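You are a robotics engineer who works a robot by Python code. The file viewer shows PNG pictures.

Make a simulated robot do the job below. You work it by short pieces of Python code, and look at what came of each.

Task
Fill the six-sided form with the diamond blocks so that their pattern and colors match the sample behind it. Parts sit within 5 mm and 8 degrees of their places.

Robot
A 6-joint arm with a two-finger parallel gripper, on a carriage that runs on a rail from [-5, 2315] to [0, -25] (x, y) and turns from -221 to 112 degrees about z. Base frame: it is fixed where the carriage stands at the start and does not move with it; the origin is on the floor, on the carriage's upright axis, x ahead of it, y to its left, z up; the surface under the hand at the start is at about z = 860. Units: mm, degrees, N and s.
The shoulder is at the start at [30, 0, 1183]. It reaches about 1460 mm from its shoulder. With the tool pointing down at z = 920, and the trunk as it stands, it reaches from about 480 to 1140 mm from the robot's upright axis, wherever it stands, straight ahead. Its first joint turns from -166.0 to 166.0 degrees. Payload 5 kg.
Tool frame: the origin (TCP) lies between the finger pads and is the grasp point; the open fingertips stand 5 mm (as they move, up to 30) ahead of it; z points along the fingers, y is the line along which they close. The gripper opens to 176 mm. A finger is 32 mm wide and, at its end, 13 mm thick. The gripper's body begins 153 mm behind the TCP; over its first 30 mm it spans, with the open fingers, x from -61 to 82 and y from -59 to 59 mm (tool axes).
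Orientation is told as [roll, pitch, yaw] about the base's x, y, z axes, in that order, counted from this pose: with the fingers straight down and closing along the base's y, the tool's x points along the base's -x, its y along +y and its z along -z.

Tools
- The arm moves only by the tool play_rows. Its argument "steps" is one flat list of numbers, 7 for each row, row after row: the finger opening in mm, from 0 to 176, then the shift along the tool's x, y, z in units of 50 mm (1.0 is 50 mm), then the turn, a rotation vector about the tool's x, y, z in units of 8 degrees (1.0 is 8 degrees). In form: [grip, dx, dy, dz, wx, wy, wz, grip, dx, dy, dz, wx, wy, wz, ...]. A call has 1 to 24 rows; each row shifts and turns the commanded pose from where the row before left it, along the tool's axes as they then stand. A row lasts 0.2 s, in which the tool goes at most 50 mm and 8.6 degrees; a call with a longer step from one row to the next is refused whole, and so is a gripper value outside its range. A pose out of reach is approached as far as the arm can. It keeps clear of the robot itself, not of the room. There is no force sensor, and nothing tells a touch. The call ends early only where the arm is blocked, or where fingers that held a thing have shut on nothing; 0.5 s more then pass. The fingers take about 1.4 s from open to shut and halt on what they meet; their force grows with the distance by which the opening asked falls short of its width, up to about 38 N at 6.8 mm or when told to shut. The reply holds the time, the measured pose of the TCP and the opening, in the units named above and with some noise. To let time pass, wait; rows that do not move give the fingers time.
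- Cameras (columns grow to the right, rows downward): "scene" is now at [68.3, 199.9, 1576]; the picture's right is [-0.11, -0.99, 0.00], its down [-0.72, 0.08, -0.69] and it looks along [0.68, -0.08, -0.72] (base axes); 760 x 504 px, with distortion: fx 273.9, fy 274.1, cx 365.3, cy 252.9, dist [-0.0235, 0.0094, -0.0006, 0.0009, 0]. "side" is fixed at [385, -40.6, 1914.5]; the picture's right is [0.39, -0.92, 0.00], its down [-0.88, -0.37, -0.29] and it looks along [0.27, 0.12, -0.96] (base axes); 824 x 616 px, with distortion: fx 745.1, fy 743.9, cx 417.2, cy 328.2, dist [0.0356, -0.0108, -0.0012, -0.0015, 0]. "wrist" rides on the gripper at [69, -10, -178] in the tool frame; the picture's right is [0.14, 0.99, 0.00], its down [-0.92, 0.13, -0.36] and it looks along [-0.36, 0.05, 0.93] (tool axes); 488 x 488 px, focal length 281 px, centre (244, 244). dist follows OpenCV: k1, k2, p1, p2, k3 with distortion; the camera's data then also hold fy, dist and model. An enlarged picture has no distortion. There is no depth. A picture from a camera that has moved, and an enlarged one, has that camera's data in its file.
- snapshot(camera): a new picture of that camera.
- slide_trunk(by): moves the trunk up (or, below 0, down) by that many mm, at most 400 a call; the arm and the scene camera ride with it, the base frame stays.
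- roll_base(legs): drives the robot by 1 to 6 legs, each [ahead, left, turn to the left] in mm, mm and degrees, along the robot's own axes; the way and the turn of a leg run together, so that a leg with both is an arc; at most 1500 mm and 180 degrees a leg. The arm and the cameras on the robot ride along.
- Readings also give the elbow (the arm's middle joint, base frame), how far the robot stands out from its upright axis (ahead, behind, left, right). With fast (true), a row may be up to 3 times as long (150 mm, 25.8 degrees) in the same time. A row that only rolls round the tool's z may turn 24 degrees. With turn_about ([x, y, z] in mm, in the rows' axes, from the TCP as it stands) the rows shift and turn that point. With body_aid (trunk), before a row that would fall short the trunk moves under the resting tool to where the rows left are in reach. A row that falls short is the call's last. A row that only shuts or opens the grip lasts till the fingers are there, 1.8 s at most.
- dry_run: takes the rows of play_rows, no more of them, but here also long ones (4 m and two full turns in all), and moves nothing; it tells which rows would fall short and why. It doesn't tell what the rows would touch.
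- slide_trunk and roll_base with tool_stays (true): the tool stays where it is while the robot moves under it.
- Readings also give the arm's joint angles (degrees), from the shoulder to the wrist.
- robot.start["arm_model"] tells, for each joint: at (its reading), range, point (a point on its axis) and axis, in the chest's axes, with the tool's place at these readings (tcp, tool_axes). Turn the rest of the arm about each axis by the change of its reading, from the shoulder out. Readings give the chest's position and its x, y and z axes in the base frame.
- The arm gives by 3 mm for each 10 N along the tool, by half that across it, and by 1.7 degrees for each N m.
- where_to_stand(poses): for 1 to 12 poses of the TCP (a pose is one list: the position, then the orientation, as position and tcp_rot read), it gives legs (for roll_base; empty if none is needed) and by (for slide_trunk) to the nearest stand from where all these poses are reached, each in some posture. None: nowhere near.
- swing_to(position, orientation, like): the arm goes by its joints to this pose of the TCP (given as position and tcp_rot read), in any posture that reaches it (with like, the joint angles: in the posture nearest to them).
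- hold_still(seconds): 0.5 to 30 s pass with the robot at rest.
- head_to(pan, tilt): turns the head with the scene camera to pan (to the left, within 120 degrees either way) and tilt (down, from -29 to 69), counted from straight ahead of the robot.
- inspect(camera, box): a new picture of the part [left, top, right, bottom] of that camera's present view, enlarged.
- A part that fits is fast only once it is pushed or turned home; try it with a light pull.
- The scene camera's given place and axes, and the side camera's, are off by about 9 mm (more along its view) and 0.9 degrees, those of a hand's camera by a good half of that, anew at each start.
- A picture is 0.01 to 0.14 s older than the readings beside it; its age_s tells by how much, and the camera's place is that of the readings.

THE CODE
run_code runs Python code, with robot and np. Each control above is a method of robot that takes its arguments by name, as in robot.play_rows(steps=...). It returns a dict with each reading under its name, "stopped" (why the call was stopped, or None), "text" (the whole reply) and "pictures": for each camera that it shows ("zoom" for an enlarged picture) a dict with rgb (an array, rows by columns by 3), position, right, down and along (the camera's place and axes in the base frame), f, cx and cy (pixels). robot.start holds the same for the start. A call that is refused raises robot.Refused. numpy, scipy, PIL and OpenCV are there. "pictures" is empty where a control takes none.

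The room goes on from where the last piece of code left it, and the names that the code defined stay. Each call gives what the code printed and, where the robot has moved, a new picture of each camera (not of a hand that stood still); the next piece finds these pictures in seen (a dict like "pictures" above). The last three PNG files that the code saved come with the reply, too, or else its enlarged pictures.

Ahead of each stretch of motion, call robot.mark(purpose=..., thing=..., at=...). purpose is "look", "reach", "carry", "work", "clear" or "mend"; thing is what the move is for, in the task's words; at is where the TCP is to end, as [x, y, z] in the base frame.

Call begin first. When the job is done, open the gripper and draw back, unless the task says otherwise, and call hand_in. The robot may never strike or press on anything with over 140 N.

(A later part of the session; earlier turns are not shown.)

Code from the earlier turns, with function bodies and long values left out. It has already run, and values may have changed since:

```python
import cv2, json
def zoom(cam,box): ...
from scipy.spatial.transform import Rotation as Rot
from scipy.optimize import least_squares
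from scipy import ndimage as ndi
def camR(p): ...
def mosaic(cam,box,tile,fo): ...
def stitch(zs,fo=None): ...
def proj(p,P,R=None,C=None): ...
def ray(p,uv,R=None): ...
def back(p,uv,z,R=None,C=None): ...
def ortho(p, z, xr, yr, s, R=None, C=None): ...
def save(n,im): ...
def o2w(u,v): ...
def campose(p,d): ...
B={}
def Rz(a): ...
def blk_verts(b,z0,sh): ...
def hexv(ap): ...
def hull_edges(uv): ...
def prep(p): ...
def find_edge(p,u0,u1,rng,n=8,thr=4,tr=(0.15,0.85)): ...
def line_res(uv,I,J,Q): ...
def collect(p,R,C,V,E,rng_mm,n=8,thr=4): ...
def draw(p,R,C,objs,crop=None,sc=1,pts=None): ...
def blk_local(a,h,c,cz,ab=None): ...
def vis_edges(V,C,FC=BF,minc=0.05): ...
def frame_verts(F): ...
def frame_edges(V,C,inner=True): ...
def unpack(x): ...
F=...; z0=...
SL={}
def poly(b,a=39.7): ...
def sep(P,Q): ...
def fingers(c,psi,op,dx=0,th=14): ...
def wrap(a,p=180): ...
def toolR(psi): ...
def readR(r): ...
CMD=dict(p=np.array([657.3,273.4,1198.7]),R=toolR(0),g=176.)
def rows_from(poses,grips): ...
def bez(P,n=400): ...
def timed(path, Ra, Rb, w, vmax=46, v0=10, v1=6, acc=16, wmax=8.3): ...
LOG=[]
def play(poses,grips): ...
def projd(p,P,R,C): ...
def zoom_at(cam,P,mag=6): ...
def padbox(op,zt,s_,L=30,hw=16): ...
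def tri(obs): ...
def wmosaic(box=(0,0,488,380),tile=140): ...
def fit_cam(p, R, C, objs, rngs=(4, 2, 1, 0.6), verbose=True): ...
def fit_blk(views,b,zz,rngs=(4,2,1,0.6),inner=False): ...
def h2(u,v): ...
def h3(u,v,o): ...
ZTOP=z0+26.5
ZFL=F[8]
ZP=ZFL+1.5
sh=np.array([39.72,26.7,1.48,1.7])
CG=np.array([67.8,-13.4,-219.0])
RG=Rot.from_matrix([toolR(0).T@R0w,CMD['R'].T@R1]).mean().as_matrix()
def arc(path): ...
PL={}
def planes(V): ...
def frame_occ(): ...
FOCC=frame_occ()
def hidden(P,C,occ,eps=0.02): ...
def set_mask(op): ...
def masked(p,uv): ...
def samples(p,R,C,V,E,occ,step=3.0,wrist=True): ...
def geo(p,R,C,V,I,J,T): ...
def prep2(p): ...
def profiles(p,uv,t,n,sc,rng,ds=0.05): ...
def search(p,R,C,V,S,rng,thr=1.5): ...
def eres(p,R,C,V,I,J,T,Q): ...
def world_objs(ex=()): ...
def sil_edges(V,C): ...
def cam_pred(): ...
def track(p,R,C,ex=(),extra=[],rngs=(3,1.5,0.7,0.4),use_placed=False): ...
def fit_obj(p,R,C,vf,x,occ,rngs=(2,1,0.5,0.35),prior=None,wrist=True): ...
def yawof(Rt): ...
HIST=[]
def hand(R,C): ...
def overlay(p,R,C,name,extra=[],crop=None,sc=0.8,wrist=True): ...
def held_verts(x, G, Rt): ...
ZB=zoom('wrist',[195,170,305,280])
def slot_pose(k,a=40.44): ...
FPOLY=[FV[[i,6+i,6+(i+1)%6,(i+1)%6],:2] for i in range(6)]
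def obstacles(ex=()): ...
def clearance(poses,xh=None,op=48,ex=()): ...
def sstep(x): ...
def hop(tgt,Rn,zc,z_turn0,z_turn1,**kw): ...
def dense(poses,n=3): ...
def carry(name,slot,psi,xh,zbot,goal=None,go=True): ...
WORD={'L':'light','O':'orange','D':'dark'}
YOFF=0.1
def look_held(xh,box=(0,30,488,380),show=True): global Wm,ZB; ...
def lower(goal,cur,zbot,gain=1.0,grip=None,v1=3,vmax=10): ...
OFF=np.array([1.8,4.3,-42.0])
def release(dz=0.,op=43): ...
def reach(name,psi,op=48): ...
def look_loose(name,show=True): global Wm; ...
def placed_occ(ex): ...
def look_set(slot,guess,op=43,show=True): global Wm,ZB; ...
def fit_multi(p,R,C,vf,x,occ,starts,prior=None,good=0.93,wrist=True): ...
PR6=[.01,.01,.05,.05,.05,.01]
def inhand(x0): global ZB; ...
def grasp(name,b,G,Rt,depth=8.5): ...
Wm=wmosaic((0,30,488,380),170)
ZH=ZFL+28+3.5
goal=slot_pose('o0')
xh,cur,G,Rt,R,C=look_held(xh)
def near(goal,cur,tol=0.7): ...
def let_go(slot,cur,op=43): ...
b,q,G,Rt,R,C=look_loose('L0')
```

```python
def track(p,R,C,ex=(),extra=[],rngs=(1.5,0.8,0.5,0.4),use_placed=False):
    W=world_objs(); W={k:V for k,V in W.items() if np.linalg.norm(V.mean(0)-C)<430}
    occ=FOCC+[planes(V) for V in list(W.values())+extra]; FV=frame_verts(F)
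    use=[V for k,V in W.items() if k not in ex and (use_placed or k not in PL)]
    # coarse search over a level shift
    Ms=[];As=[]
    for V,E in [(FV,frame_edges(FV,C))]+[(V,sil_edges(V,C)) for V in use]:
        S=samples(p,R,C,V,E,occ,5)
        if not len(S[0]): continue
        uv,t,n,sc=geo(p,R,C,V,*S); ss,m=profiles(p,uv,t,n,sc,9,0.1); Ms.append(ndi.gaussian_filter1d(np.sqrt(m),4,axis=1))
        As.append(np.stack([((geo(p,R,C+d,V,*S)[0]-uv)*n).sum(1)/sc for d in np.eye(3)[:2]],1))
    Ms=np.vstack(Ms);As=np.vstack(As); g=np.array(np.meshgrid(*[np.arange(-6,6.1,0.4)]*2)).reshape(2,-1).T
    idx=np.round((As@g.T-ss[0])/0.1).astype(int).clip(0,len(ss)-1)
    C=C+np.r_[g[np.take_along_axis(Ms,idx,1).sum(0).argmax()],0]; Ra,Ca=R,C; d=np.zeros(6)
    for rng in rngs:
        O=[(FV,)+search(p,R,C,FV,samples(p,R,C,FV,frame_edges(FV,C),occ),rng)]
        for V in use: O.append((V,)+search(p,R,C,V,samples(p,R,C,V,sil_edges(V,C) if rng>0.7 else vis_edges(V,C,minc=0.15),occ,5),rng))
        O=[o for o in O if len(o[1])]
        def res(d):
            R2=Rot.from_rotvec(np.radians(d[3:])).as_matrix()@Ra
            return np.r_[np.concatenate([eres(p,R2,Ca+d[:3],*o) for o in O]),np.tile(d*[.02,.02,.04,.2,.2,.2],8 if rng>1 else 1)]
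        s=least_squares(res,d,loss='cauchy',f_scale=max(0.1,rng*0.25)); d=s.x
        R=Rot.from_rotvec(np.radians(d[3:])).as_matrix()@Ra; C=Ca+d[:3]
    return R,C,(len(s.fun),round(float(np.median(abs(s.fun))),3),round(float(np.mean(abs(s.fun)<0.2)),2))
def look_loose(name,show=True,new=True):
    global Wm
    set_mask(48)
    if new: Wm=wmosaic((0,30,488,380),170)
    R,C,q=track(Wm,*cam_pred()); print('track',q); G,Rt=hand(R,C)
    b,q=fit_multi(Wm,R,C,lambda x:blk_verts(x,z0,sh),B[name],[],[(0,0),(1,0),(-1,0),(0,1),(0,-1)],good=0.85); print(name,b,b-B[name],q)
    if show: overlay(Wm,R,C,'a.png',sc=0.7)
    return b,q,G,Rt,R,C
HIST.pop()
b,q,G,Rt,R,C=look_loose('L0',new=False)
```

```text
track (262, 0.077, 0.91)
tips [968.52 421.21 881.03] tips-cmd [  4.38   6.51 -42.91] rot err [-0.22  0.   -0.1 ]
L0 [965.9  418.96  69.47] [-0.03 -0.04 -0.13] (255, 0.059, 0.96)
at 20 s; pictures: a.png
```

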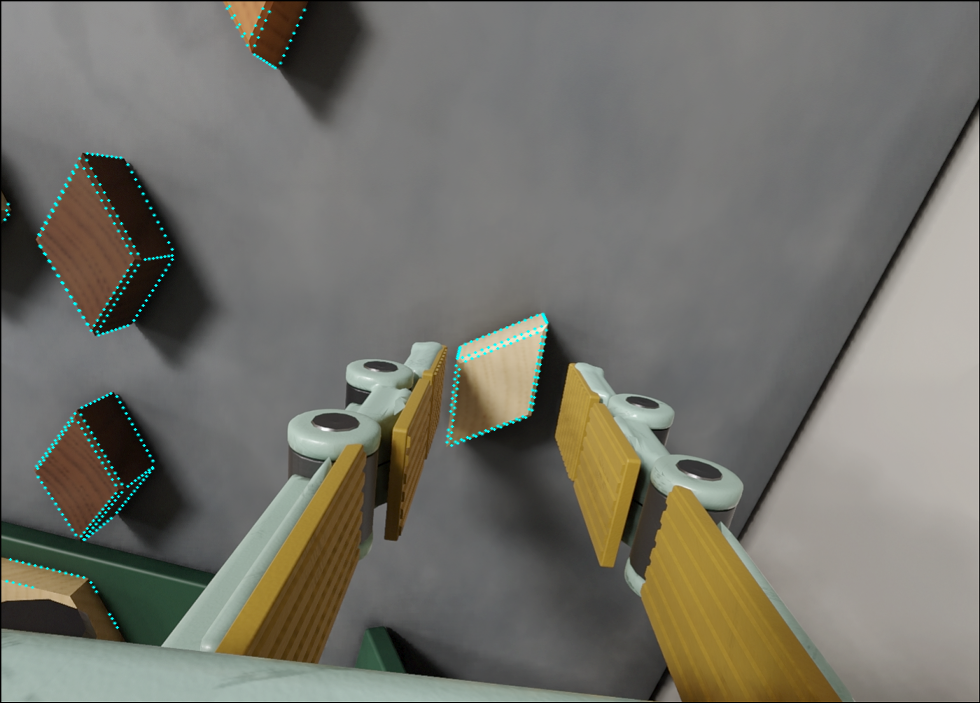

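```python
OFF0=np.array([1.8,4.3,-42.0])
def offs(p,Rt):
    def ft(p,Rt):
        a=np.radians(yawof(Rt)); return np.r_[1.5,(p[:2]-[750,130])/200,0.6*np.cos(a),0.6*np.sin(a)]
    X=np.array([ft(c['p'],c['R']) for c,_,_ in HIST]); Y=np.array([C-R@RG.T@CG-c['p']-OFF0 for c,R,C in HIST])
    w=0.97**np.arange(len(X))[::-1]
    Wt=np.linalg.solve((X.T*w)@X+0.3*np.eye(X.shape[1]),(X.T*w)@Y)
    return OFF0+ft(p,Rt)@Wt
def cam_pred(): return CMD['R']@RG, CMD['p']+offs(CMD['p'],CMD['R'])+CMD['R']@CG
def inhand(x0):
    global ZB
    set_mask(38); R,C=cam_pred(); ZB=zoom('wrist',[195,170,305,280]); G=C-CMD['R']@CG
    xh,q=fit_multi(ZB,R,C,lambda x:held_verts(x,G,CMD['R']),x0,[],[(0,),(-1,),(1,),(-2,),(2,),(-3,),(3,)],PR6); print('in hand',xh,q)
    assert q[2]>0.8 and xh[2]>5
    return xh
EAS=np.array([[940,0],[1100,0],[1100,262],[940,262],[925,130.]])
def obstacles(ex=()):
    return [(poly(b),ZTOP) for k,b in B.items() if k not in ex]+[(poly(b),ZFL+28) for k,b in PL.items() if k not in ex]+[(P,F[7]) for P in FPOLY]+[(EAS,1100)]
def clearance(poses,xh=None,op=48,ex=()):
    ob=obstacles(ex); out=[]
    for p,Rt in poses:
        G=p+offs(p,Rt); psi=yawof(Rt); parts=[(f,G[2]) for f in fingers(G,psi,op)]
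        if xh is not None: parts.append((poly(np.r_[G[:2]+Rz(psi)[:2,:2]@xh[:2],psi+xh[5]]),G[2]+xh[2]-28))
        out.append(min([99]+[max(sep(P,Q),zb-zt) for P,zb in parts for Q,zt in ob if np.linalg.norm(Q.mean(0)-G[:2])<130 or zt>1000]))
    return np.array(out)
def carry(name,slot,psi,xh,zbot,goal=None,go=True):
    goal=slot_pose(slot) if goal is None else goal
    psi=psi+wrap(goal[2]-xh[5]-psi)
    tgt=np.r_[goal[:2]-Rz(psi)[:2,:2]@xh[:2],zbot+28-xh[2]]; tgt=tgt-offs(tgt,toolR(psi))
    zc=max(tgt[2],ZFL+28+28-xh[2]-OFF[2])+32
    poses=hop(tgt,toolR(psi-YOFF),zc,CMD['p'][2]+28,tgt[2]+3,v1=3)
    cl=clearance(dense(poses),xh,36,ex=(name,)); print('clear',cl.round(0).astype(int))
    if not go: return
    assert cl.min()>2 and cl[:-3].min()>5
    robot.mark(purpose='carry',thing=WORD[name[0]]+' diamond block',at=[float(v) for v in tgt-[0,0,zbot-ZFL]])
    del B[name]
    return play(poses,CMD['g'])
def reach(name,psi,op=48):
    b=B[name]; o=min((-30,30),key=lambda o:abs(wrap(b[2]+o-psi))); psi=psi+wrap(b[2]+o-psi)
    tgt=np.array([b[0],b[1],ZTOP+8]); tgt=tgt-offs(tgt,toolR(psi))
    z_free=ZFL+28+4-OFF[2]
    poses=hop(tgt,toolR(psi-YOFF),z_free+42,max(z_free,CMD['p'][2]+3),tgt[2]+2)
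    cl=clearance(dense(poses),None,op); cg=clearance([(tgt-[0,0,18],poses[-1][1])],None,op,ex=(name,)); print('psi',round(psi,1),'clear',cl.round(0).astype(int),'at grasp',cg)
    assert cl[6:].min()>4 and cg[0]>4
    robot.mark(purpose='reach',thing=WORD[name[0]]+' diamond block',at=[float(v) for v in tgt-[0,0,17]])
    return play(poses,[CMD['g']]*3+[op]*(len(poses)-3))
xh=grasp('L0',b,G,Rt,7.5)
r=carry('L0','l1',-60,xh,ZH)
xh,cur,G,Rt,R,C=look_held(xh); goal=slot_pose('l1'); print(goal)
```

```text
t 21.7 rows 3 stop None cmd [962.31 413.12 909.35] read-cmd [-0.41 -0.72  0.05] [ 0.05 -0.3  -0.18] grip 34.2
in hand [  0.96   0.31   7.61  -0.19   0.42 -29.27] (174, 0.02, 0.99)
clear [99 99 99 99 99 99 95 82 70 57 52 49 45 36 27 30 36 41 37 26 25 23 22 20 17 15 12  9  6  4]
t 24.2 rows 10 stop None cmd [805.76 161.7  952.41] read-cmd [-0.16  0.2  -0.01] [-0.14  0.04 -0.04] grip 34.2
track (668, 0.037, 0.97)
tips [809.08 166.34 910.41] tips-cmd [  3.32   4.64 -42.  ] rot err [-0.08 -0.16  0.08]
held [  0.98   0.3    7.55  -0.31   0.48 -29.25] (174, 0.017, 0.99) bottom [809.64 165.73 889.96 -89.63] lean [ 0.34 -0.18]
[808.73 165.01  90.36]
at 24 s; pictures: scene, wrist, side, a.png
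```

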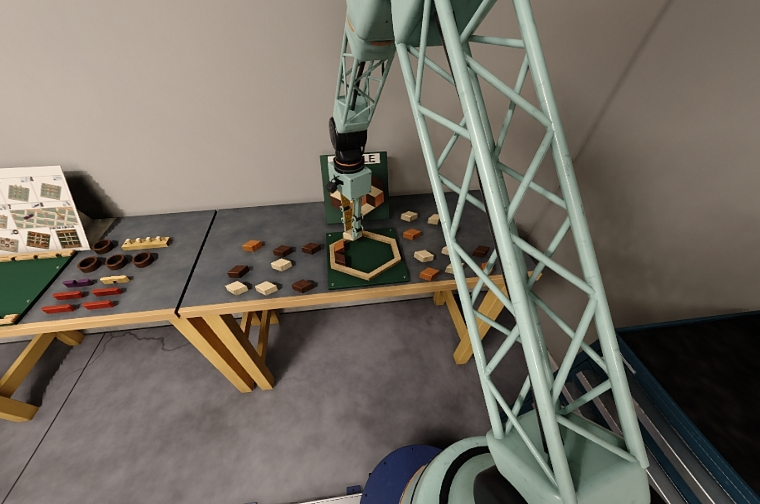

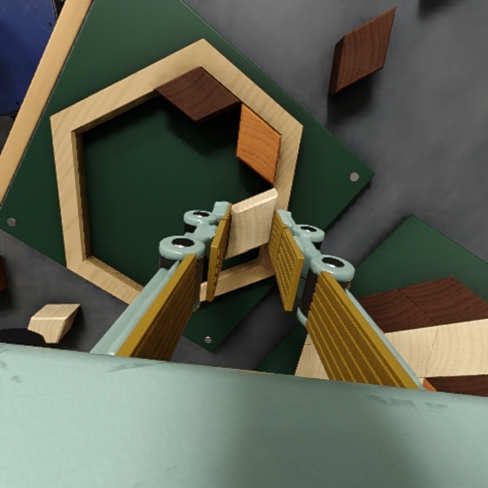

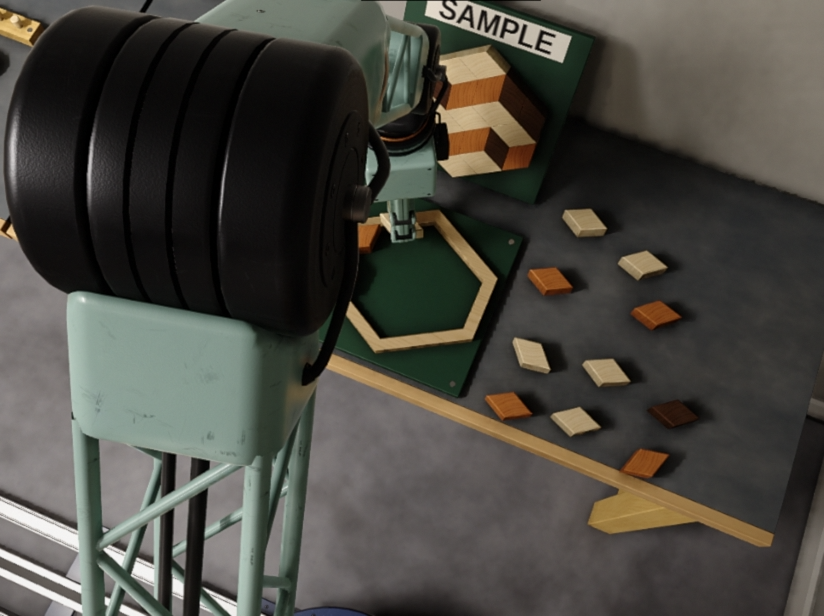

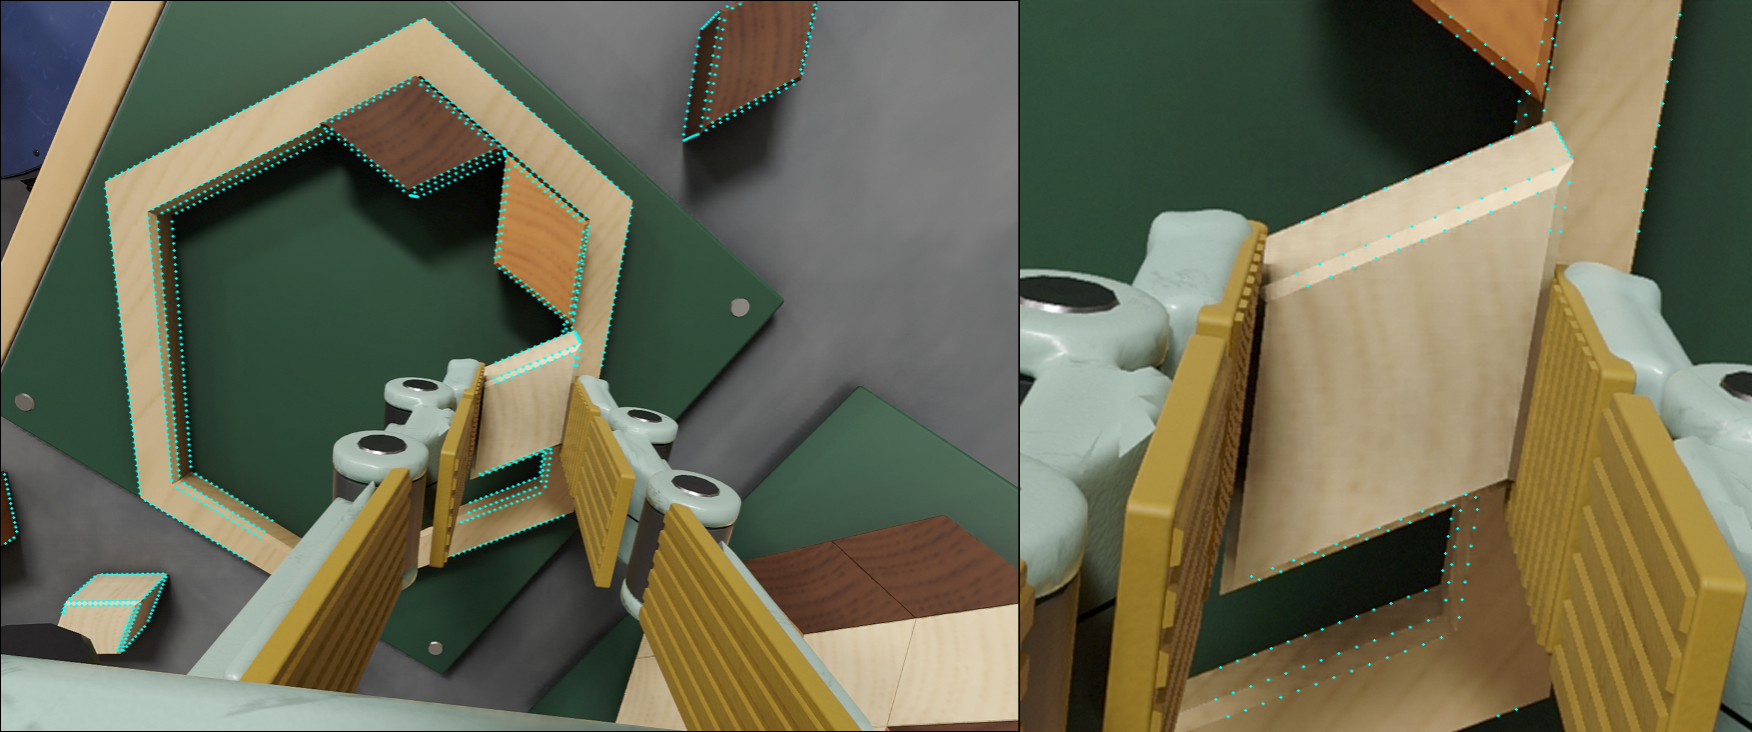

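```python
def look_held(xh,box=(0,30,488,380),show=True):
    global Wm,ZB
    set_mask(34)
    Wm=wmosaic(box); R,C=cam_pred(); hv=held_verts(xh,C-CMD['R']@CG,CMD['R'])
    R,C,q=track(Wm,R,C,extra=[hv]); print('track',q); assert q[2]>0.8; G,Rt=hand(R,C)
    ZB=zoom('wrist',[195,170,305,280]); set_mask(38)
    xh,q=fit_multi(ZB,R,C,lambda x:held_verts(x,G,Rt),xh,placed_occ(None),[(0,),(-1,),(1,)],PR6,good=0.85); set_mask(34)
    V=held_verts(xh,G,Rt); d=V[0]-V[2]+V[4]-V[6]; n=V[8:].mean(0)-V[:4].mean(0); n/=np.linalg.norm(n)
    cur=np.r_[V[:4].mean(0)-1.5*n,np.degrees(np.arctan2(d[1],d[0]))]
    print('held',xh,q,'bottom',cur,'lean',np.degrees(n[:2]))
    if show: save('a.png',np.hstack([cv2.resize(overlay(Wm,R,C,None,[V],None,0.6),(1020,732)),overlay(ZB,R,C,None,[V],None,1.5)]))
    assert q[2]>0.7
    return xh,cur,G,Rt,R,C
def set_down(slot,goal):
    global xh,cur,G,Rt,R,C
    lower(goal,cur,ZFL+0.2,gain=0.9,vmax=12)
    xh,cur,G,Rt,R,C=look_held(xh); print('goal',goal)
    assert near(goal,cur) and cur[2]<ZFL+1.5
    let_go(slot,cur)
def fetch(name,psi0,slot,psi1,depth=8,goal_=None):
    global xh,cur,G,Rt,R,C,goal,b
    reach(name,psi0)
    b,q,G,Rt,R,C=look_loose(name); assert q[2]>0.8 and np.linalg.norm((b-B[name])[:2])<1.5
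    xh=grasp(name,b,G,Rt,depth)
    goal=slot_pose(slot) if goal_ is None else goal_
    carry(name,slot,psi1,xh,ZH,goal)
    xh,cur,G,Rt,R,C=look_held(xh); print('goal',goal)
set_down('l1',goal)
fetch('L5',-51,'l0',-60)
```

```text
shift [ -0.82  -0.65 -31.6 ] -0.00604263075945255
t 25.4 rows 5 stop None cmd [804.94 161.05 920.8 ] read-cmd [ 0.26 -2.05  0.6 ] [-0.05  0.09 -0.13] grip 34.2
track (614, 0.036, 0.95)
tips [808.02 164.72 878.82] tips-cmd [  3.08   3.67 -41.99] rot err [-0.04 -0.07  0.07]
held [  0.93   0.24   7.79   0.51   0.78 -29.15] (174, 0.022, 0.97) bottom [808.75 164.47 858.61 -89.54] lean [-0.13 -0.89]
goal [808.73 165.01  90.36]
t 26.1 rows 1 stop None cmd [804.94 161.05 920.8 ] read-cmd [ 0.46 -0.75 -0.1 ] [-0.09 -0.05 -0.13] grip 43.5
track (642, 0.035, 0.96)
tips [808.02 165.15 878.12] tips-cmd [  3.08   4.1  -42.68] rot err [-0.11 -0.27  0.06]
free fit [ -0.07  -0.03   0.4    0.14   0.08 -89.76] (256, 0.037, 0.98)
l1 err [ 0.01 -0.64 -0.14] (256, 0.043, 0.98)
psi -51.0 clear [-1  3  8 13 18 23 26 29 31 32 45 49 48 48 46 44 41 39 43 48 48 47 46 45 43 41 39 37 34 31 27 23 18 15 11  8] at grasp [24.22]
t 29.0 rows 12 stop None cmd [ 906.53 -188.04  924.5 ] read-cmd [-0.53 -0.76  0.4 ] [0.23 0.19 0.21] grip 48.6
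track (294, 0.049, 0.97)
tips [ 911.64 -186.45  882.15] tips-cmd [  5.11   1.59 -42.35] rot err [0.42 0.08 0.32]
L5 [ 909.96 -186.79   98.96] [-0.04  0.07 -0.04] (258, 0.075, 1.0)
t 30.6 rows 3 stop None cmd [ 905.35 -188.27  908.28] read-cmd [-0.95  0.07 -0.58] [ 0.16  0.12 -0.03] grip 33.8
in hand [  0.29   0.3    8.68  -0.15   0.1  -29.79] (169, 0.024, 1.0)
clear [31 31 31 32 30 33 36 31 28 30 32 35 36 37 38 39 39 40 39 39 40 40 39 34 27 21 20 17 14 11  9  6  4]
t 33.3 rows 11 stop None cmd [825.43 126.28 951.27] read-cmd [-1.53 -0.68  1.73] [0.04 0.14 0.25] grip 33.8
track (532, 0.035, 0.97)
tips [827.81 130.58 910.16] tips-cmd [  2.38   4.3  -41.11] rot err [0.05 0.03 0.38]
held [  0.34   0.31   8.49  -0.2    0.21 -29.76] (169, 0.016, 0.98) bottom [828.11 130.5  890.65 -89.33] lean [ 0.3  -0.13]
goal [829.17 130.12  90.36]
at 33 s; pictures: scene, wrist, side, b.png, a.png
```

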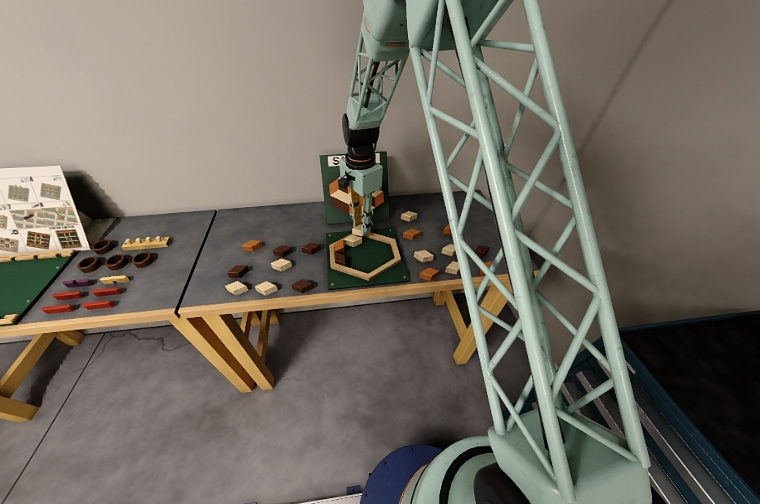

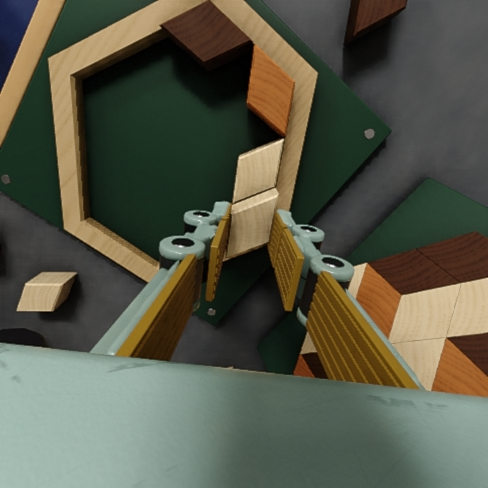

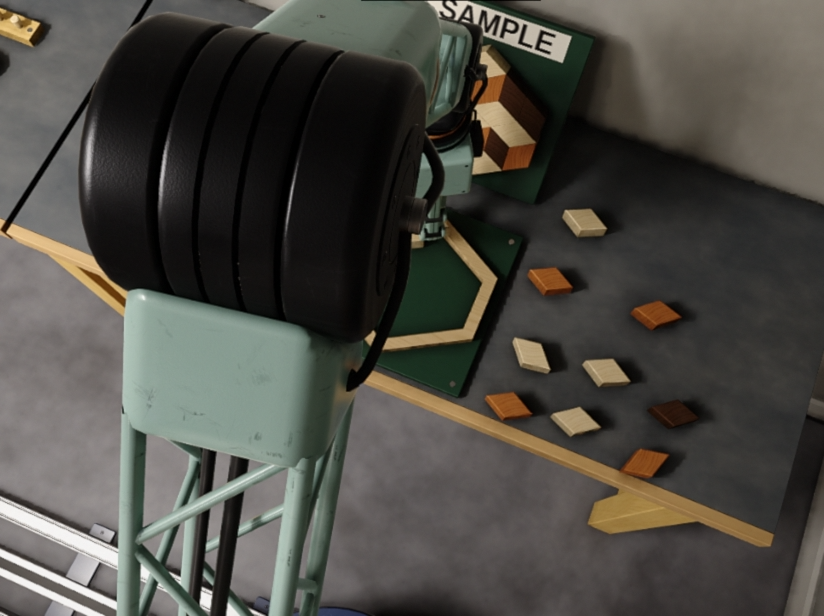

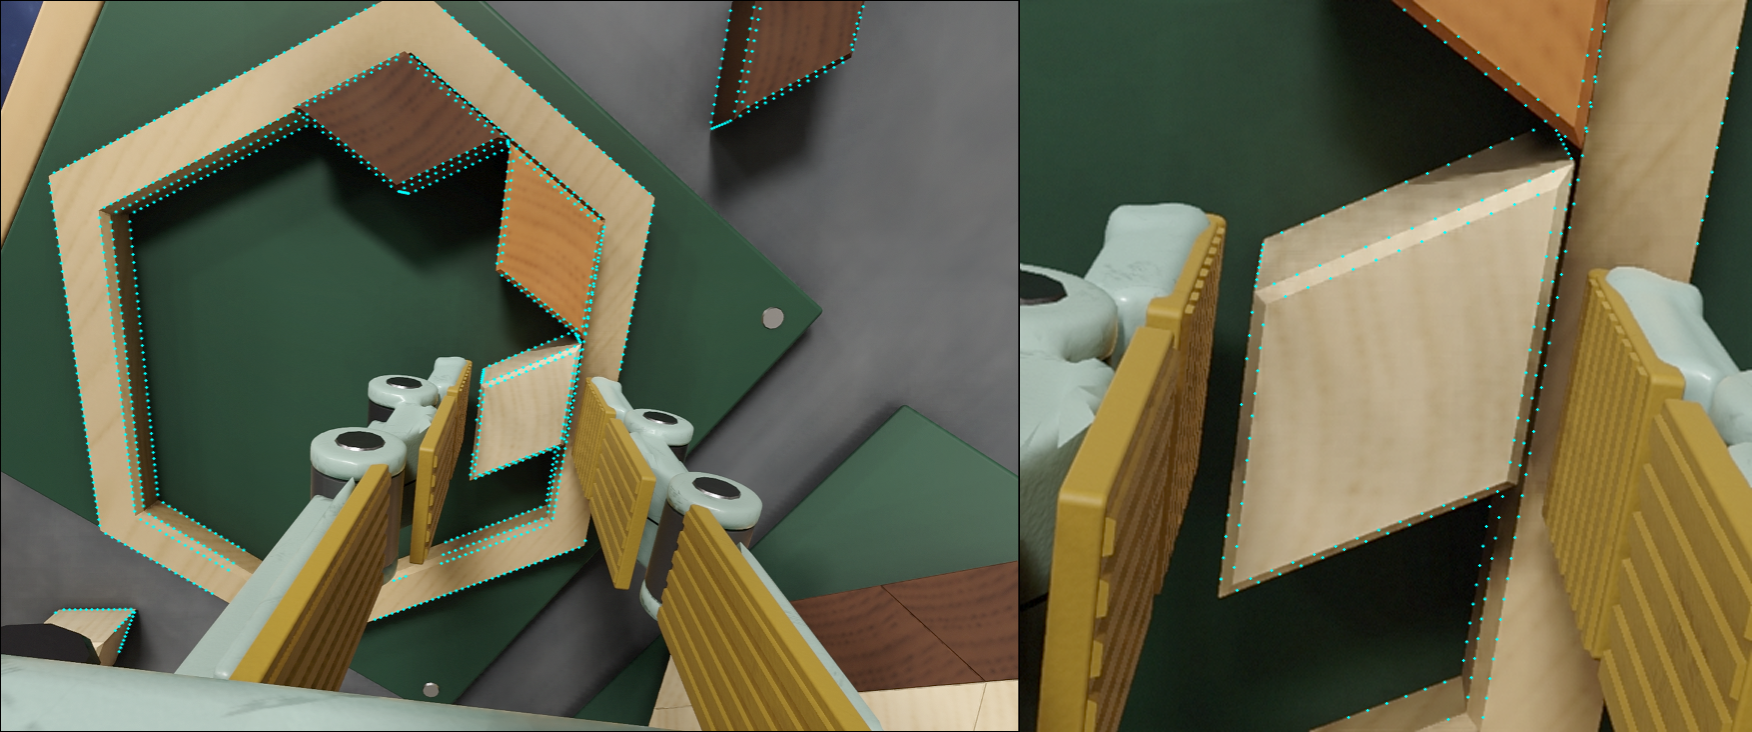

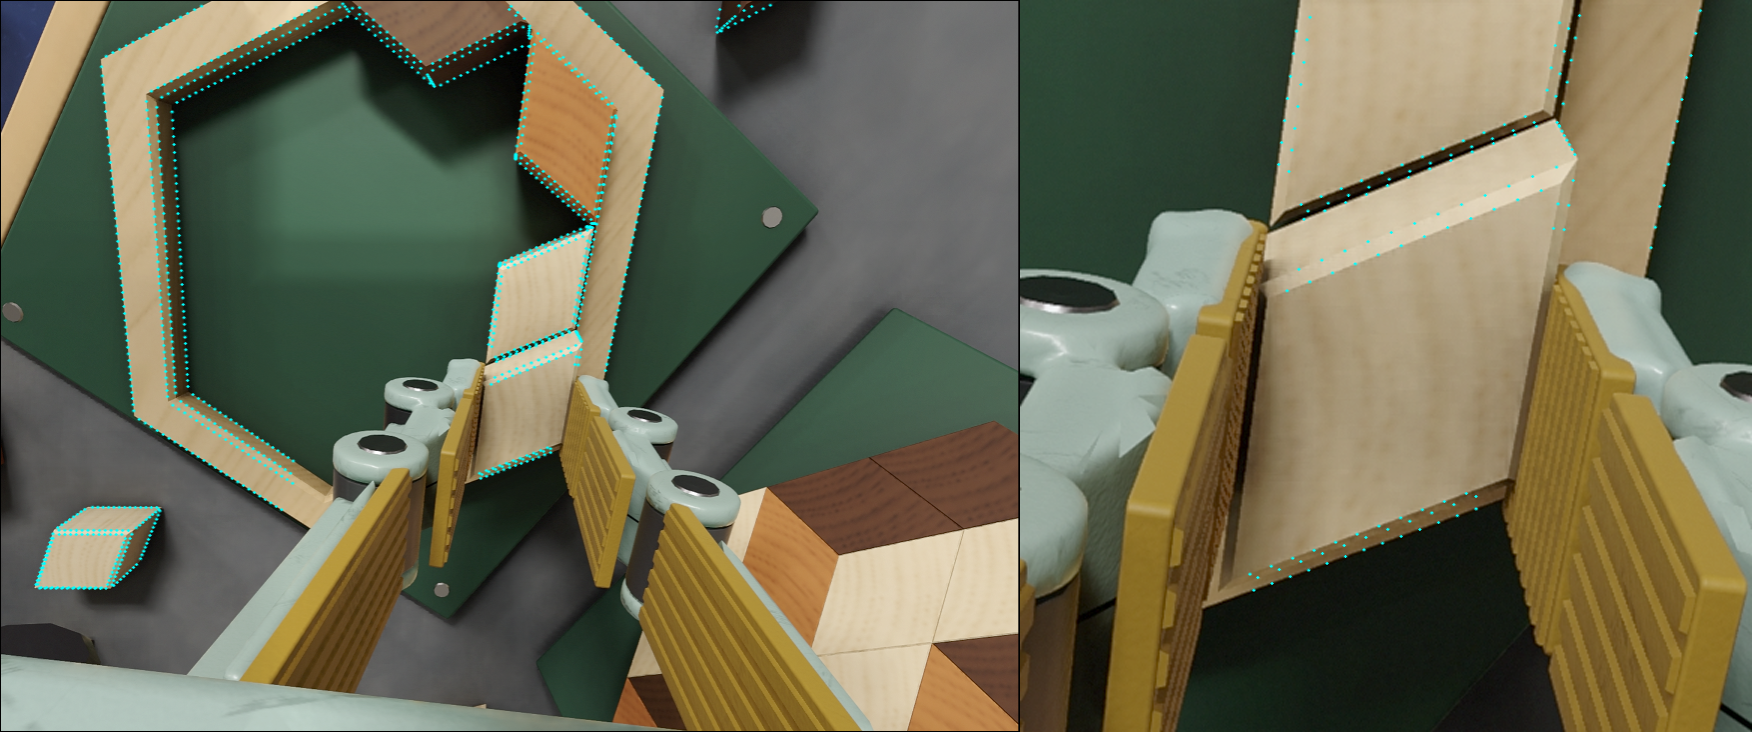

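```python
ADJ=[]
def faces(b):
    P=poly(b); Q=np.roll(P,-1,0); d=Q-P; n=np.c_[d[:,1],-d[:,0]]; return (P+Q)/2,n/np.linalg.norm(n,axis=1,keepdims=True)
WN=np.array([Rz(F[2]+30+60*i)[:2,0] for i in range(6)]); WA=np.tile(F[3:6],2)
for k in SL:
    m,n=faces(slot_pose(k))
    for i in range(4):
        o=[j for j in SL if j!=k and np.linalg.norm(faces(slot_pose(j))[0]-m[i],axis=1).min()<3]
        if o:
            if k<o[0]: ADJ.append((k,o[0],n[i]))
        else: ADJ.append((k,int((WN@n[i]).argmax()),n[i]))
WB=34.36
def gaps(pos):
    out=[]
    for k,j,n in ADJ:
        if isinstance(j,int): out.append(WA[j]-(pos[k][:2]-F[:2])@n-WB/2)
        else: out.append((pos[j][:2]-pos[k][:2])@n-WB)
    return np.array(out)
def plan_goal(slot):
    free=[k for k in SL if k not in PL]
    def mk(x):
        pos=dict(PL); pos.update({k:slot_pose(k)+np.r_[x[2*i:2*i+2],0] for i,k in enumerate(free)}); return pos
    g0=np.array([0.3 if isinstance(j,int) else 0 for k,j,n in ADJ])
    s=least_squares(lambda x:np.exp(-(gaps(mk(x))+g0)/0.8),np.zeros(2*len(free))); pos=mk(s.x); g=gaps(pos)
    print('goal',slot,(pos[slot]-slot_pose(slot))[:2],{(j if k==slot else k):round(float(v),2) for (k,j,n),v in zip(ADJ,g) if slot in(k,j)},'min left',round(min(v for (k,j,n),v in zip(ADJ,g) if k in free or j in free),2))
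    return pos[slot]
def fetch(name,psi0,slot,psi1,depth=8):
    global xh,cur,G,Rt,R,C,goal,b
    reach(name,psi0)
    b,q,G,Rt,R,C=look_loose(name); assert q[2]>0.8 and np.linalg.norm((b-B[name])[:2])<1.5
    xh=grasp(name,b,G,Rt,depth)
    goal=plan_goal(slot)
    carry(name,slot,psi1,xh,ZH,goal)
    xh,cur,G,Rt,R,C=look_held(xh); print('goal',goal)
set_down('l0',plan_goal('l0'))
fetch('L6',-81,'l7',-60)
```

```text
goal l0 [ 0.11 -0.18] {'l1': 0.52, 'o2': 0.66, 5: 0.22, 0: 0.36} min left 0.22
shift [  1.06  -0.51 -32.29] -0.3063609488960992
t 34.6 rows 5 stop None cmd [826.49 125.78 918.97] read-cmd [-0.19  1.42  1.73] [-0.11  0.4   0.16] grip 33.8
track (478, 0.034, 0.97)
tips [829.38 130.35 877.92] tips-cmd [  2.89   4.57 -41.05] rot err [-0.07  0.27  0.34]
held [  0.44   0.35   8.05  -0.12  -0.55 -29.84] (133, 0.04, 0.99) bottom [829.89 129.85 857.98 -89.76] lean [0.1  0.61]
goal [829.28 129.94  90.36]
t 35.1 rows 1 stop None cmd [826.49 125.78 918.97] read-cmd [1.11 2.82 1.13] [-0.17 -0.1   0.26] grip 43.1
track (481, 0.033, 0.96)
tips [830.83 131.76 877.66] tips-cmd [  4.34   5.98 -41.31] rot err [-0.24 -0.26  0.39]
free fit [ -0.16   0.28   0.02   0.01   0.09 -89.59] (200, 0.038, 0.98)
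l0 err [0.56 0.   0.04] (200, 0.036, 0.98)
psi -81.5 clear [ 0  2  7 13 20 26 29 32 35 36 36 38 49 49 49 47 45 44 41 37 34 29 24 19 15 12  8] at grasp [24.39]
t 37.4 rows 9 stop None cmd [708.95 -84.41 923.13] read-cmd [1.15 0.31 0.07] [ 0.14 -0.28 -0.04] grip 48.7
track (539, 0.04, 0.96)
tips [713.34 -82.25 881.  ] tips-cmd [  4.39   2.16 -42.13] rot err [ 0.25 -0.23  0.11]
L6 [711.79 -81.54  68.56] [0.03 0.04 0.01] (258, 0.055, 1.0)
t 39.0 rows 3 stop None cmd [707.86 -83.92 908.06] read-cmd [ 1.44  1.02 -0.76] [0.1  0.01 0.05] grip 34.0
in hand [  0.62   0.31   8.94  -0.16   0.21 -29.86] (168, 0.026, 1.0)
goal l7 [0.03 0.11] {2: 0.38, 3: 0.44, 'l8': 0.68, 'o3': 0.74} min left 0.3
clear [30 30 30 30 30 34 31 27 33 35 37 39 40 41 41 41 40 39 38 36 34 31 28 25 22 20 17]
t 41.2 rows 9 stop None cmd [664.47 125.88 950.46] read-cmd [-0.67 -0.58 -0.76] [-0.27  0.07 -0.12] grip 34.0
track (466, 0.028, 0.99)
tips [666.1  129.66 909.01] tips-cmd [  1.63   3.78 -41.45] rot err [-0.15 -0.    0.07]
held [  0.57   0.26   9.18  -0.09   0.4  -29.82] (167, 0.024, 1.0) bottom [666.47 129.4  890.19 -89.63] lean [ 0.28 -0.16]
goal [667.44 129.2   90.36]
at 41 s; pictures: scene, wrist, side, b.png, a.png
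```

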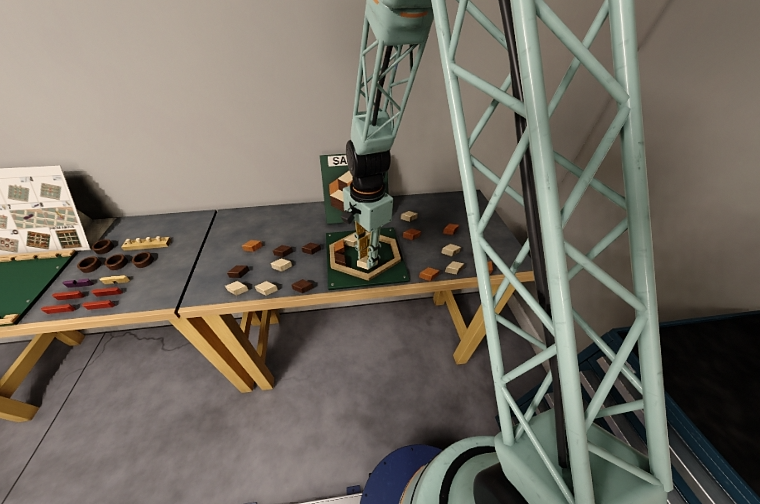

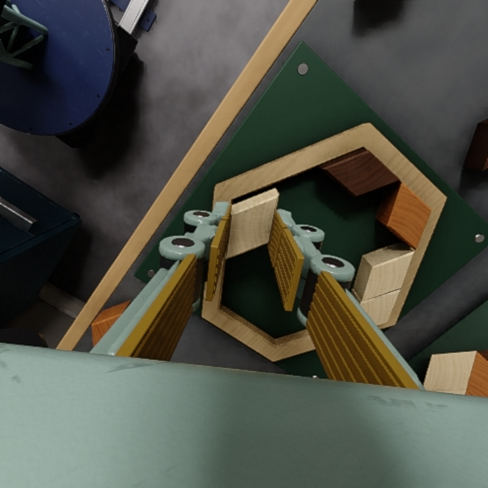

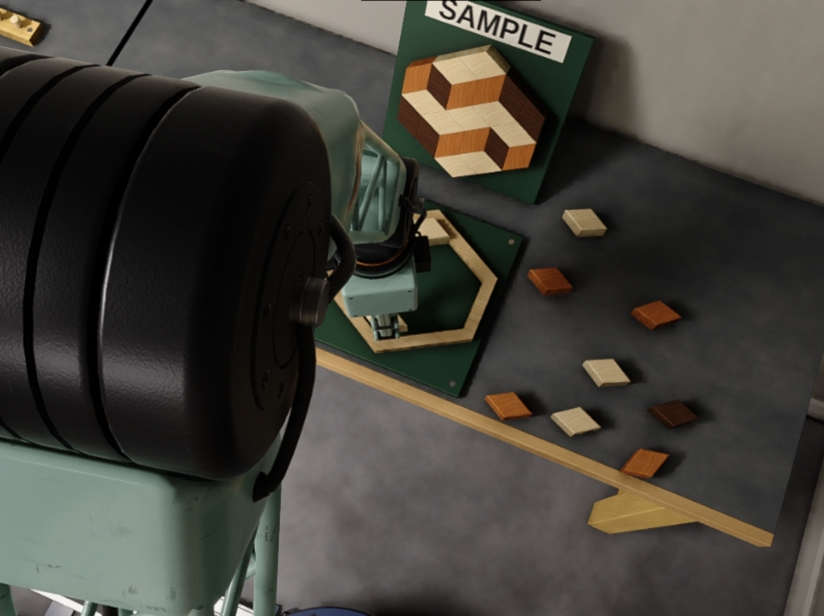

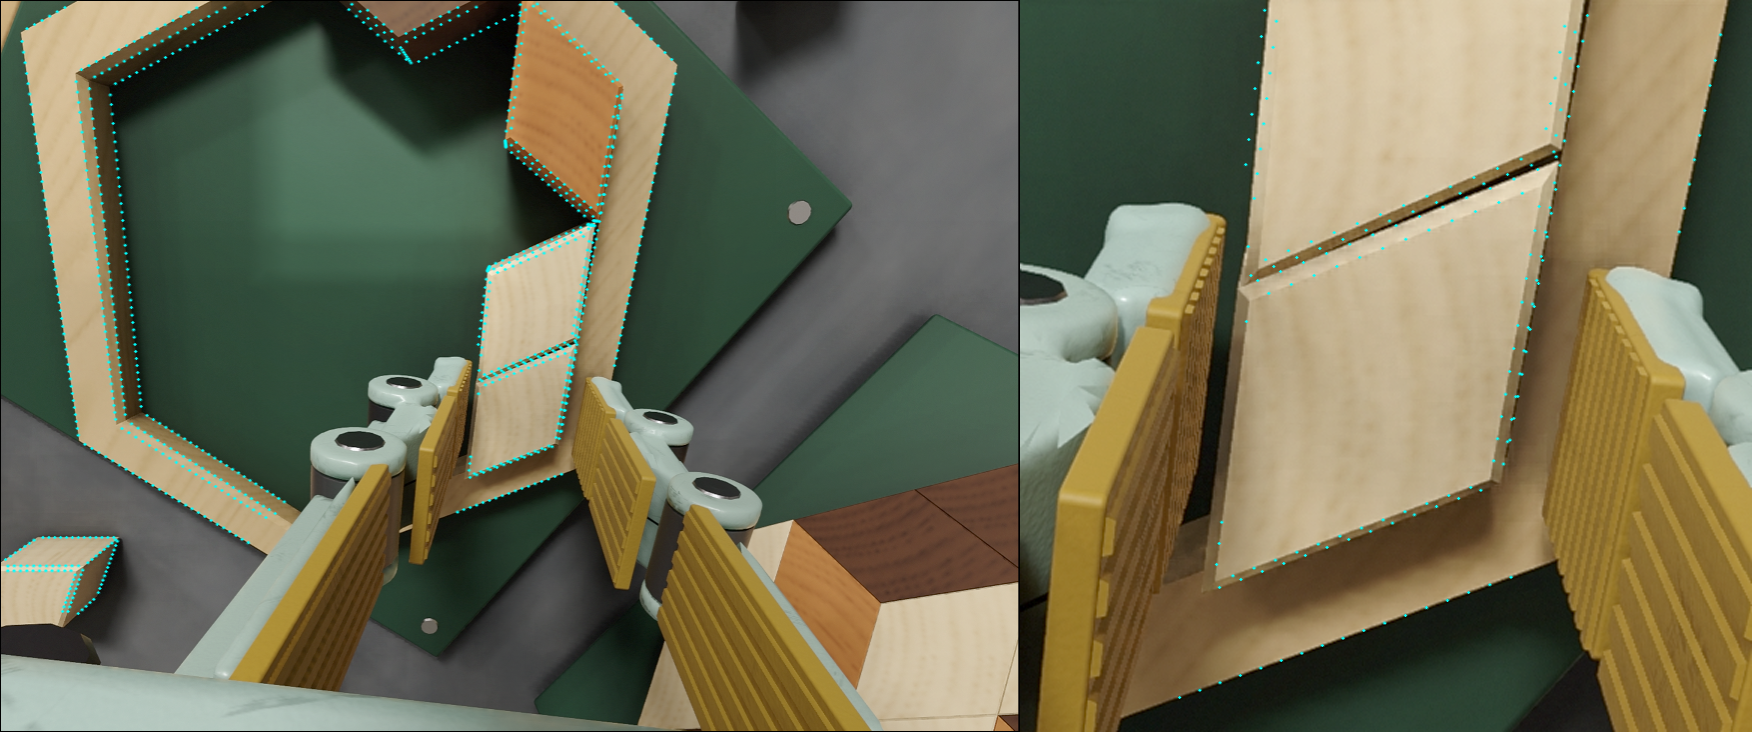

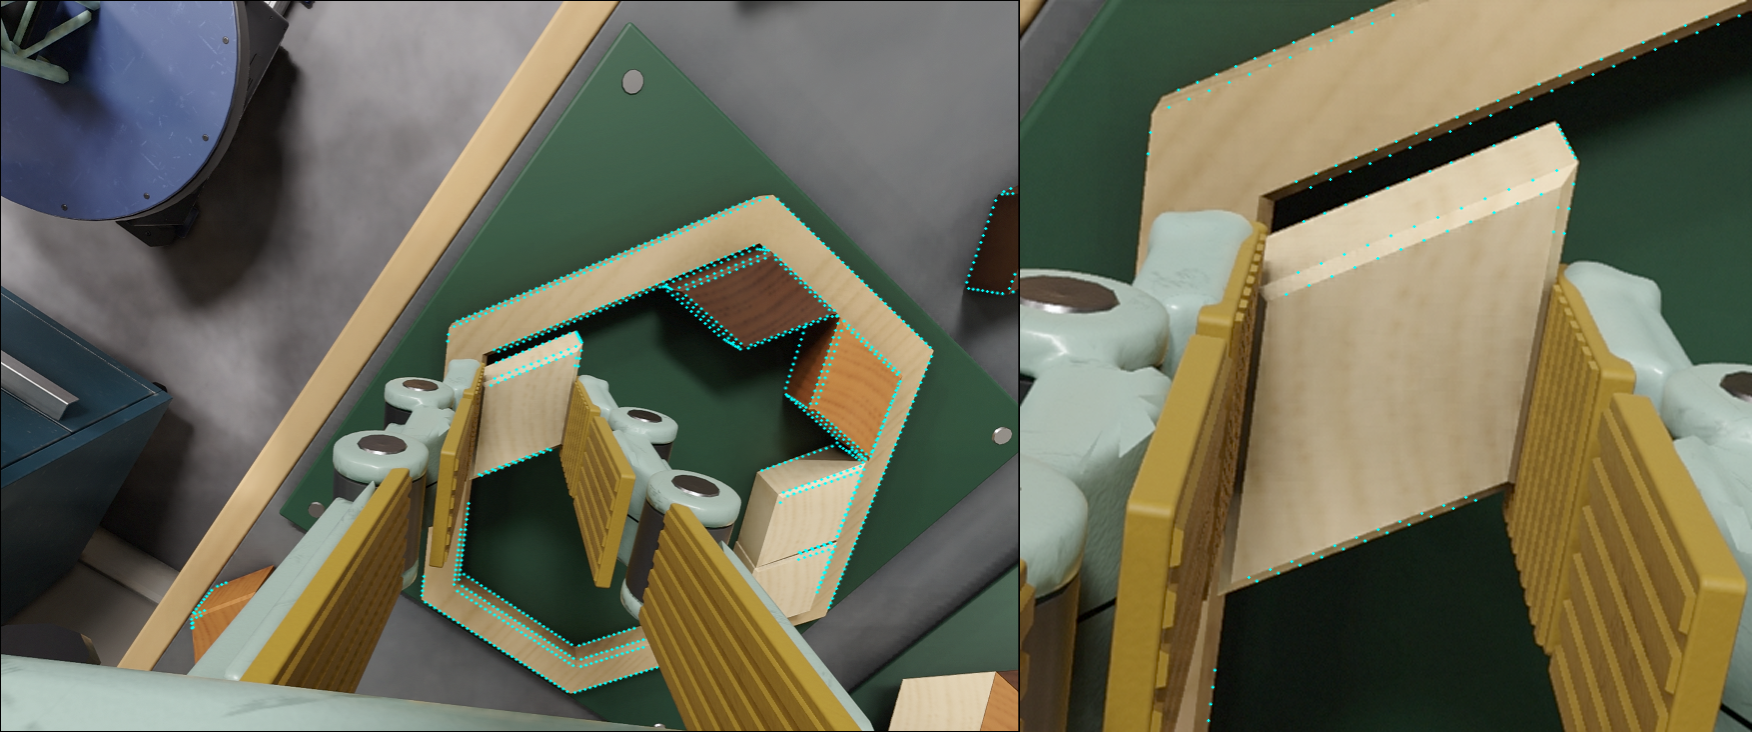

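```python
for c,r_ in LOG:
    print(r_['time'],(np.array(r_['position'])-c['p']).round(1),r_['joint angles'],r_['chest position'],r_['robot x, y, heading'],r_['trunk travel left (down, up)'])
print(LOG[-8][1]['text'])
def refit_placed(p,R,C,extra=[],keys=None,wrist=True,minn=60):
    for k in (keys or list(PL)):
        occ=placed_occ(k)+[planes(V) for V in extra]
        b,q=fit_multi(p,R,C,lambda x:blk_verts(x,ZP,sh),PL[k],occ,[(0,0,0),(.7,0,0),(-.7,0,0),(0,.7,0),(0,-.7,0),(0,0,1.5),(0,0,-1.5),(1.3,0,0),(-1.3,0,0),(0,1.3,0),(0,-1.3,0)],[.3,.3,.2],0.85,wrist)
        e=b-slot_pose(k); e[2]=wrap(e[2]); ok=q[0]>=minn and q[2]>0.7
        if q[0]: print(k,'err',e,'moved',b-PL[k],q,'' if ok else 'skip')
        if ok: PL[k]=b
refit_placed(Wm,R,C,[held_verts(xh,G,Rt)])
```

```text
2.3 [-0.1  0.4  0.1] [-25.1, 41.5, 0.0, 103.7, -0.2, 34.9, -30.4] [-0.2, -0.5, 1182.2] [1.0, -0.7, 0.1] [-150.0, 200.0]
3.6 [0.6 1.  0.9] [-29.2, 43.0, 0.0, 104.0, -0.2, 32.8, -31.4] [-0.3, -0.5, 1182.1] [1.0, -0.7, 0.1] [-150.0, 200.0]
5.1 [0.7 0.8 0.6] [-29.3, 44.4, 0.0, 104.1, 0.0, 31.6, -31.5] [-0.1, -0.4, 1182.1] [1.0, -0.7, 0.1] [-150.0, 200.0]
7.5 [-1.6 -0.9  0.1] [-17.1, 39.5, 0.0, 111.1, 0.0, 29.7, 17.4] [-0.1, -0.4, 1182.1] [1.0, -0.7, 0.1] [-150.0, 200.0]
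8.6 [ 0.  -0.6  0.5] [-17.3, 40.8, 0.0, 111.1, -0.2, 28.3, 17.7] [-0.1, -0.4, 1182.1] [1.0, -0.7, 0.1] [-150.0, 200.0]
9.5 [ 0.2 -0.6  0.6] [-17.3, 40.9, 0.0, 111.1, -0.2, 28.3, 17.6] [-0.1, -0.4, 1182.1] [1.0, -0.7, 0.1] [-150.0, 200.0]
11.9 [-0.1  0.8 -0.4] [-22.0, 51.3, 0.0, 83.0, 0.0, 45.7, 76.3] [-0.1, -0.5, 1182.2] [1.0, -0.7, 0.1] [-150.0, 200.0]
13.1 [-1.4 -0.  -0.7] [-21.9, 52.2, 0.0, 83.7, 0.2, 44.2, 75.9] [-0.1, -0.4, 1182.1] [1.0, -0.7, 0.1] [-150.0, 200.0]
15.4 [-0.6 -2.   0.1] [-15.9, 41.6, 0.0, 102.8, -0.2, 35.5, 15.8] [-0.3, -0.4, 1182.1] [1.0, -0.7, 0.1] [-150.0, 200.0]
16.7 [ 0.2  0.1 -1.4] [-16.0, 43.7, 0.0, 103.4, -0.2, 32.8, 16.0] [-0.1, -0.4, 1182.1] [1.0, -0.7, 0.1] [-150.0, 200.0]
17.2 [ 0.3 -0.  -1.2] [-16.0, 43.7, 0.0, 103.3, -0.2, 33.0, 16.0] [-0.1, -0.4, 1182.1] [1.0, -0.7, 0.1] [-150.0, 200.0]
20.1 [ 1.1 -1.8  0.5] [-24.0, 61.6, 0.0, 58.5, -0.2, 60.0, 104.7] [-0.2, -0.5, 1182.2] [1.0, -0.7, 0.1] [-150.0, 200.0]
21.7 [-0.4 -0.7  0.1] [-23.9, 61.9, 0.0, 59.6, -0.2, 58.3, 104.5] [-0.1, -0.4, 1182.1] [1.0, -0.7, 0.1] [-150.0, 200.0]
24.2 [-0.2  0.2 -0. ] [-11.8, 42.5, 0.0, 100.2, -0.2, 37.4, 72.5] [-0.2, -0.3, 1182.1] [1.0, -0.7, 0.1] [-150.0, 200.0]
25.4 [ 0.3 -2.1  0.6] [-11.7, 44.5, 0.0, 100.9, -0.1, 34.7, 72.3] [-0.1, -0.5, 1182.1] [1.0, -0.7, 0.1] [-150.0, 200.0]
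26.1 [ 0.5 -0.8 -0.1] [-11.8, 44.5, 0.0, 101.0, -0.2, 34.4, 72.5] [-0.2, -0.4, 1182.1] [1.0, -0.7, 0.1] [-150.0, 200.0]
29.0 [-0.5 -0.8  0.4] [12.2, 50.9, 0.0, 84.1, 0.4, 45.2, 38.4] [-0.3, -0.4, 1182.1] [1.0, -0.7, 0.1] [-150.0, 200.0]
30.6 [-1.   0.1 -0.6] [12.2, 51.7, 0.0, 84.6, 0.3, 43.8, 39.0] [-0.1, -0.4, 1182.1] [1.0, -0.7, 0.1] [-150.0, 200.0]
33.3 [-1.5 -0.7  1.7] [-9.1, 43.2, 0.0, 98.4, 0.0, 38.6, 68.7] [-0.2, -0.4, 1182.1] [1.0, -0.7, 0.1] [-150.0, 200.0]
34.6 [-0.2  1.4  1.7] [-9.1, 45.5, 0.0, 98.4, -0.1, 36.5, 69.2] [-0.2, -0.5, 1182.1] [1.0, -0.7, 0.1] [-150.0, 200.0]
35.1 [1.1 2.8 1.1] [-9.2, 45.4, 0.0, 98.7, -0.5, 35.8, 69.6] [-0.1, -0.4, 1182.1] [1.0, -0.7, 0.1] [-150.0, 200.0]
37.4 [1.1 0.3 0.1] [7.2, 38.8, 0.0, 115.8, 0.6, 25.4, 73.8] [-0.5, -0.3, 1182.1] [1.0, -0.7, 0.1] [-150.0, 200.0]
39.0 [ 1.4  1.  -0.8] [7.0, 40.0, 0.0, 116.0, 0.3, 24.0, 74.2] [-0.1, -0.4, 1182.1] [1.0, -0.7, 0.1] [-150.0, 200.0]
41.2 [-0.7 -0.6 -0.8] [-11.3, 34.8, 0.0, 120.2, -0.3, 25.2, 71.5] [-0.2, -0.4, 1182.1] [1.0, -0.7, 0.1] [-150.0, 200.0]
time: 29.0
position: [906.0, -188.8, 924.9]
tcp_rot: [0.0, 0.3, -50.9]
grip_width: 48.6
joint angles: [12.2, 50.9, 0.0, 84.1, 0.4, 45.2, 38.4]
elbow: [548.2, -113.1, 1555.2]
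joints allow a turn about the tool's z of: [130.0, -210.0]
trunk travel left (down, up): [-150.0, 200.0]
robot x, y, heading: [1.0, -0.7, 0.1]
stands out: [977.0, 247.0, 2545.0, 258.0]
chest position: [-0.3, -0.4, 1182.1]
chest axes: [[1.0, 0.0, 0.0002], [0.0, 1.0, 0.0], [-0.0002, 0.0, 1.0]]
head pan, tilt: [-6.5, 46.4]
d3 err [-0.14  0.4  -0.03] moved [-0.11 -0.09 -0.08] (221, 0.04, 0.97) 
o0 err [0.44 0.07 0.13] moved [ 0.04 -0.06  0.04] (213, 0.035, 0.78) 
l1 err [0.27 0.01 1.79] moved [0.26 0.65 1.93] (131, 0.028, 0.92) 
l0 err [0.66 0.07 0.12] moved [0.1  0.07 0.08] (41, 0.022, 1.0) skip
at 41 s; pictures: none, as the robot has not moved
```

```python
def set_down(slot,goal):
    global xh,cur,G,Rt,R,C
    lower(goal,cur,ZFL+0.5,gain=0.85,vmax=12)
    xh,cur,G,Rt,R,C=look_held(xh); print('goal',goal)
    assert near(goal,cur,0.8) and cur[2]<ZFL+2
    let_go(slot,cur)
def let_go(slot,cur,op=43):
    robot.mark(purpose='clear',thing=WORD[slot[0].upper()]+' diamond block',at=[float(v) for v in CMD['p']])
    release(0,op); q,R,C=look_set(slot,cur[[0,1,3]],op); assert q[2]>0.7
    refit_placed(Wm,R,C,keys=[k for k in PL if k!=slot and np.linalg.norm((PL[k]-PL[slot])[:2])<75] or [slot])
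set_down('l7',plan_goal('l7'))
fetch('L8',-53,'l8',-60)
```

```text
goal l7 [0.03 0.11] {2: 0.38, 3: 0.45, 'l8': 0.68, 'o3': 0.75} min left 0.36
shift [  0.82  -0.17 -31.53] -0.007245547967784205
t 42.5 rows 5 stop None cmd [665.29 125.71 918.92] read-cmd [-0.79 -0.21  1.28] [-0.14  0.04 -0.11] grip 34.0
track (432, 0.027, 1.0)
tips [667.34 128.8  877.2 ] tips-cmd [  2.05   3.08 -41.72] rot err [-0.09 -0.04  0.  ]
held [  0.65   0.28   8.87   0.5    0.12 -29.79] (140, 0.034, 1.0) bottom [668.11 128.52 858.07 -89.67] lean [-0.41 -0.27]
goal [667.44 129.2   90.36]
Traceback (most recent call last):
  File "code32", line 12, in <module>
    set_down('l7',plan_goal('l7'))
    ~~~~~~~~^^^^^^^^^^^^^^^^^^^^^^
  File "code32", line 6, in set_down
    assert near(goal,cur,0.8) and cur[2]<ZFL+2
           ^^^^^^^^^^^^^^^^^^^^^^^^^^^^^^^^^^^
AssertionError
at 43 s; pictures: scene, wrist, side, a.png
```

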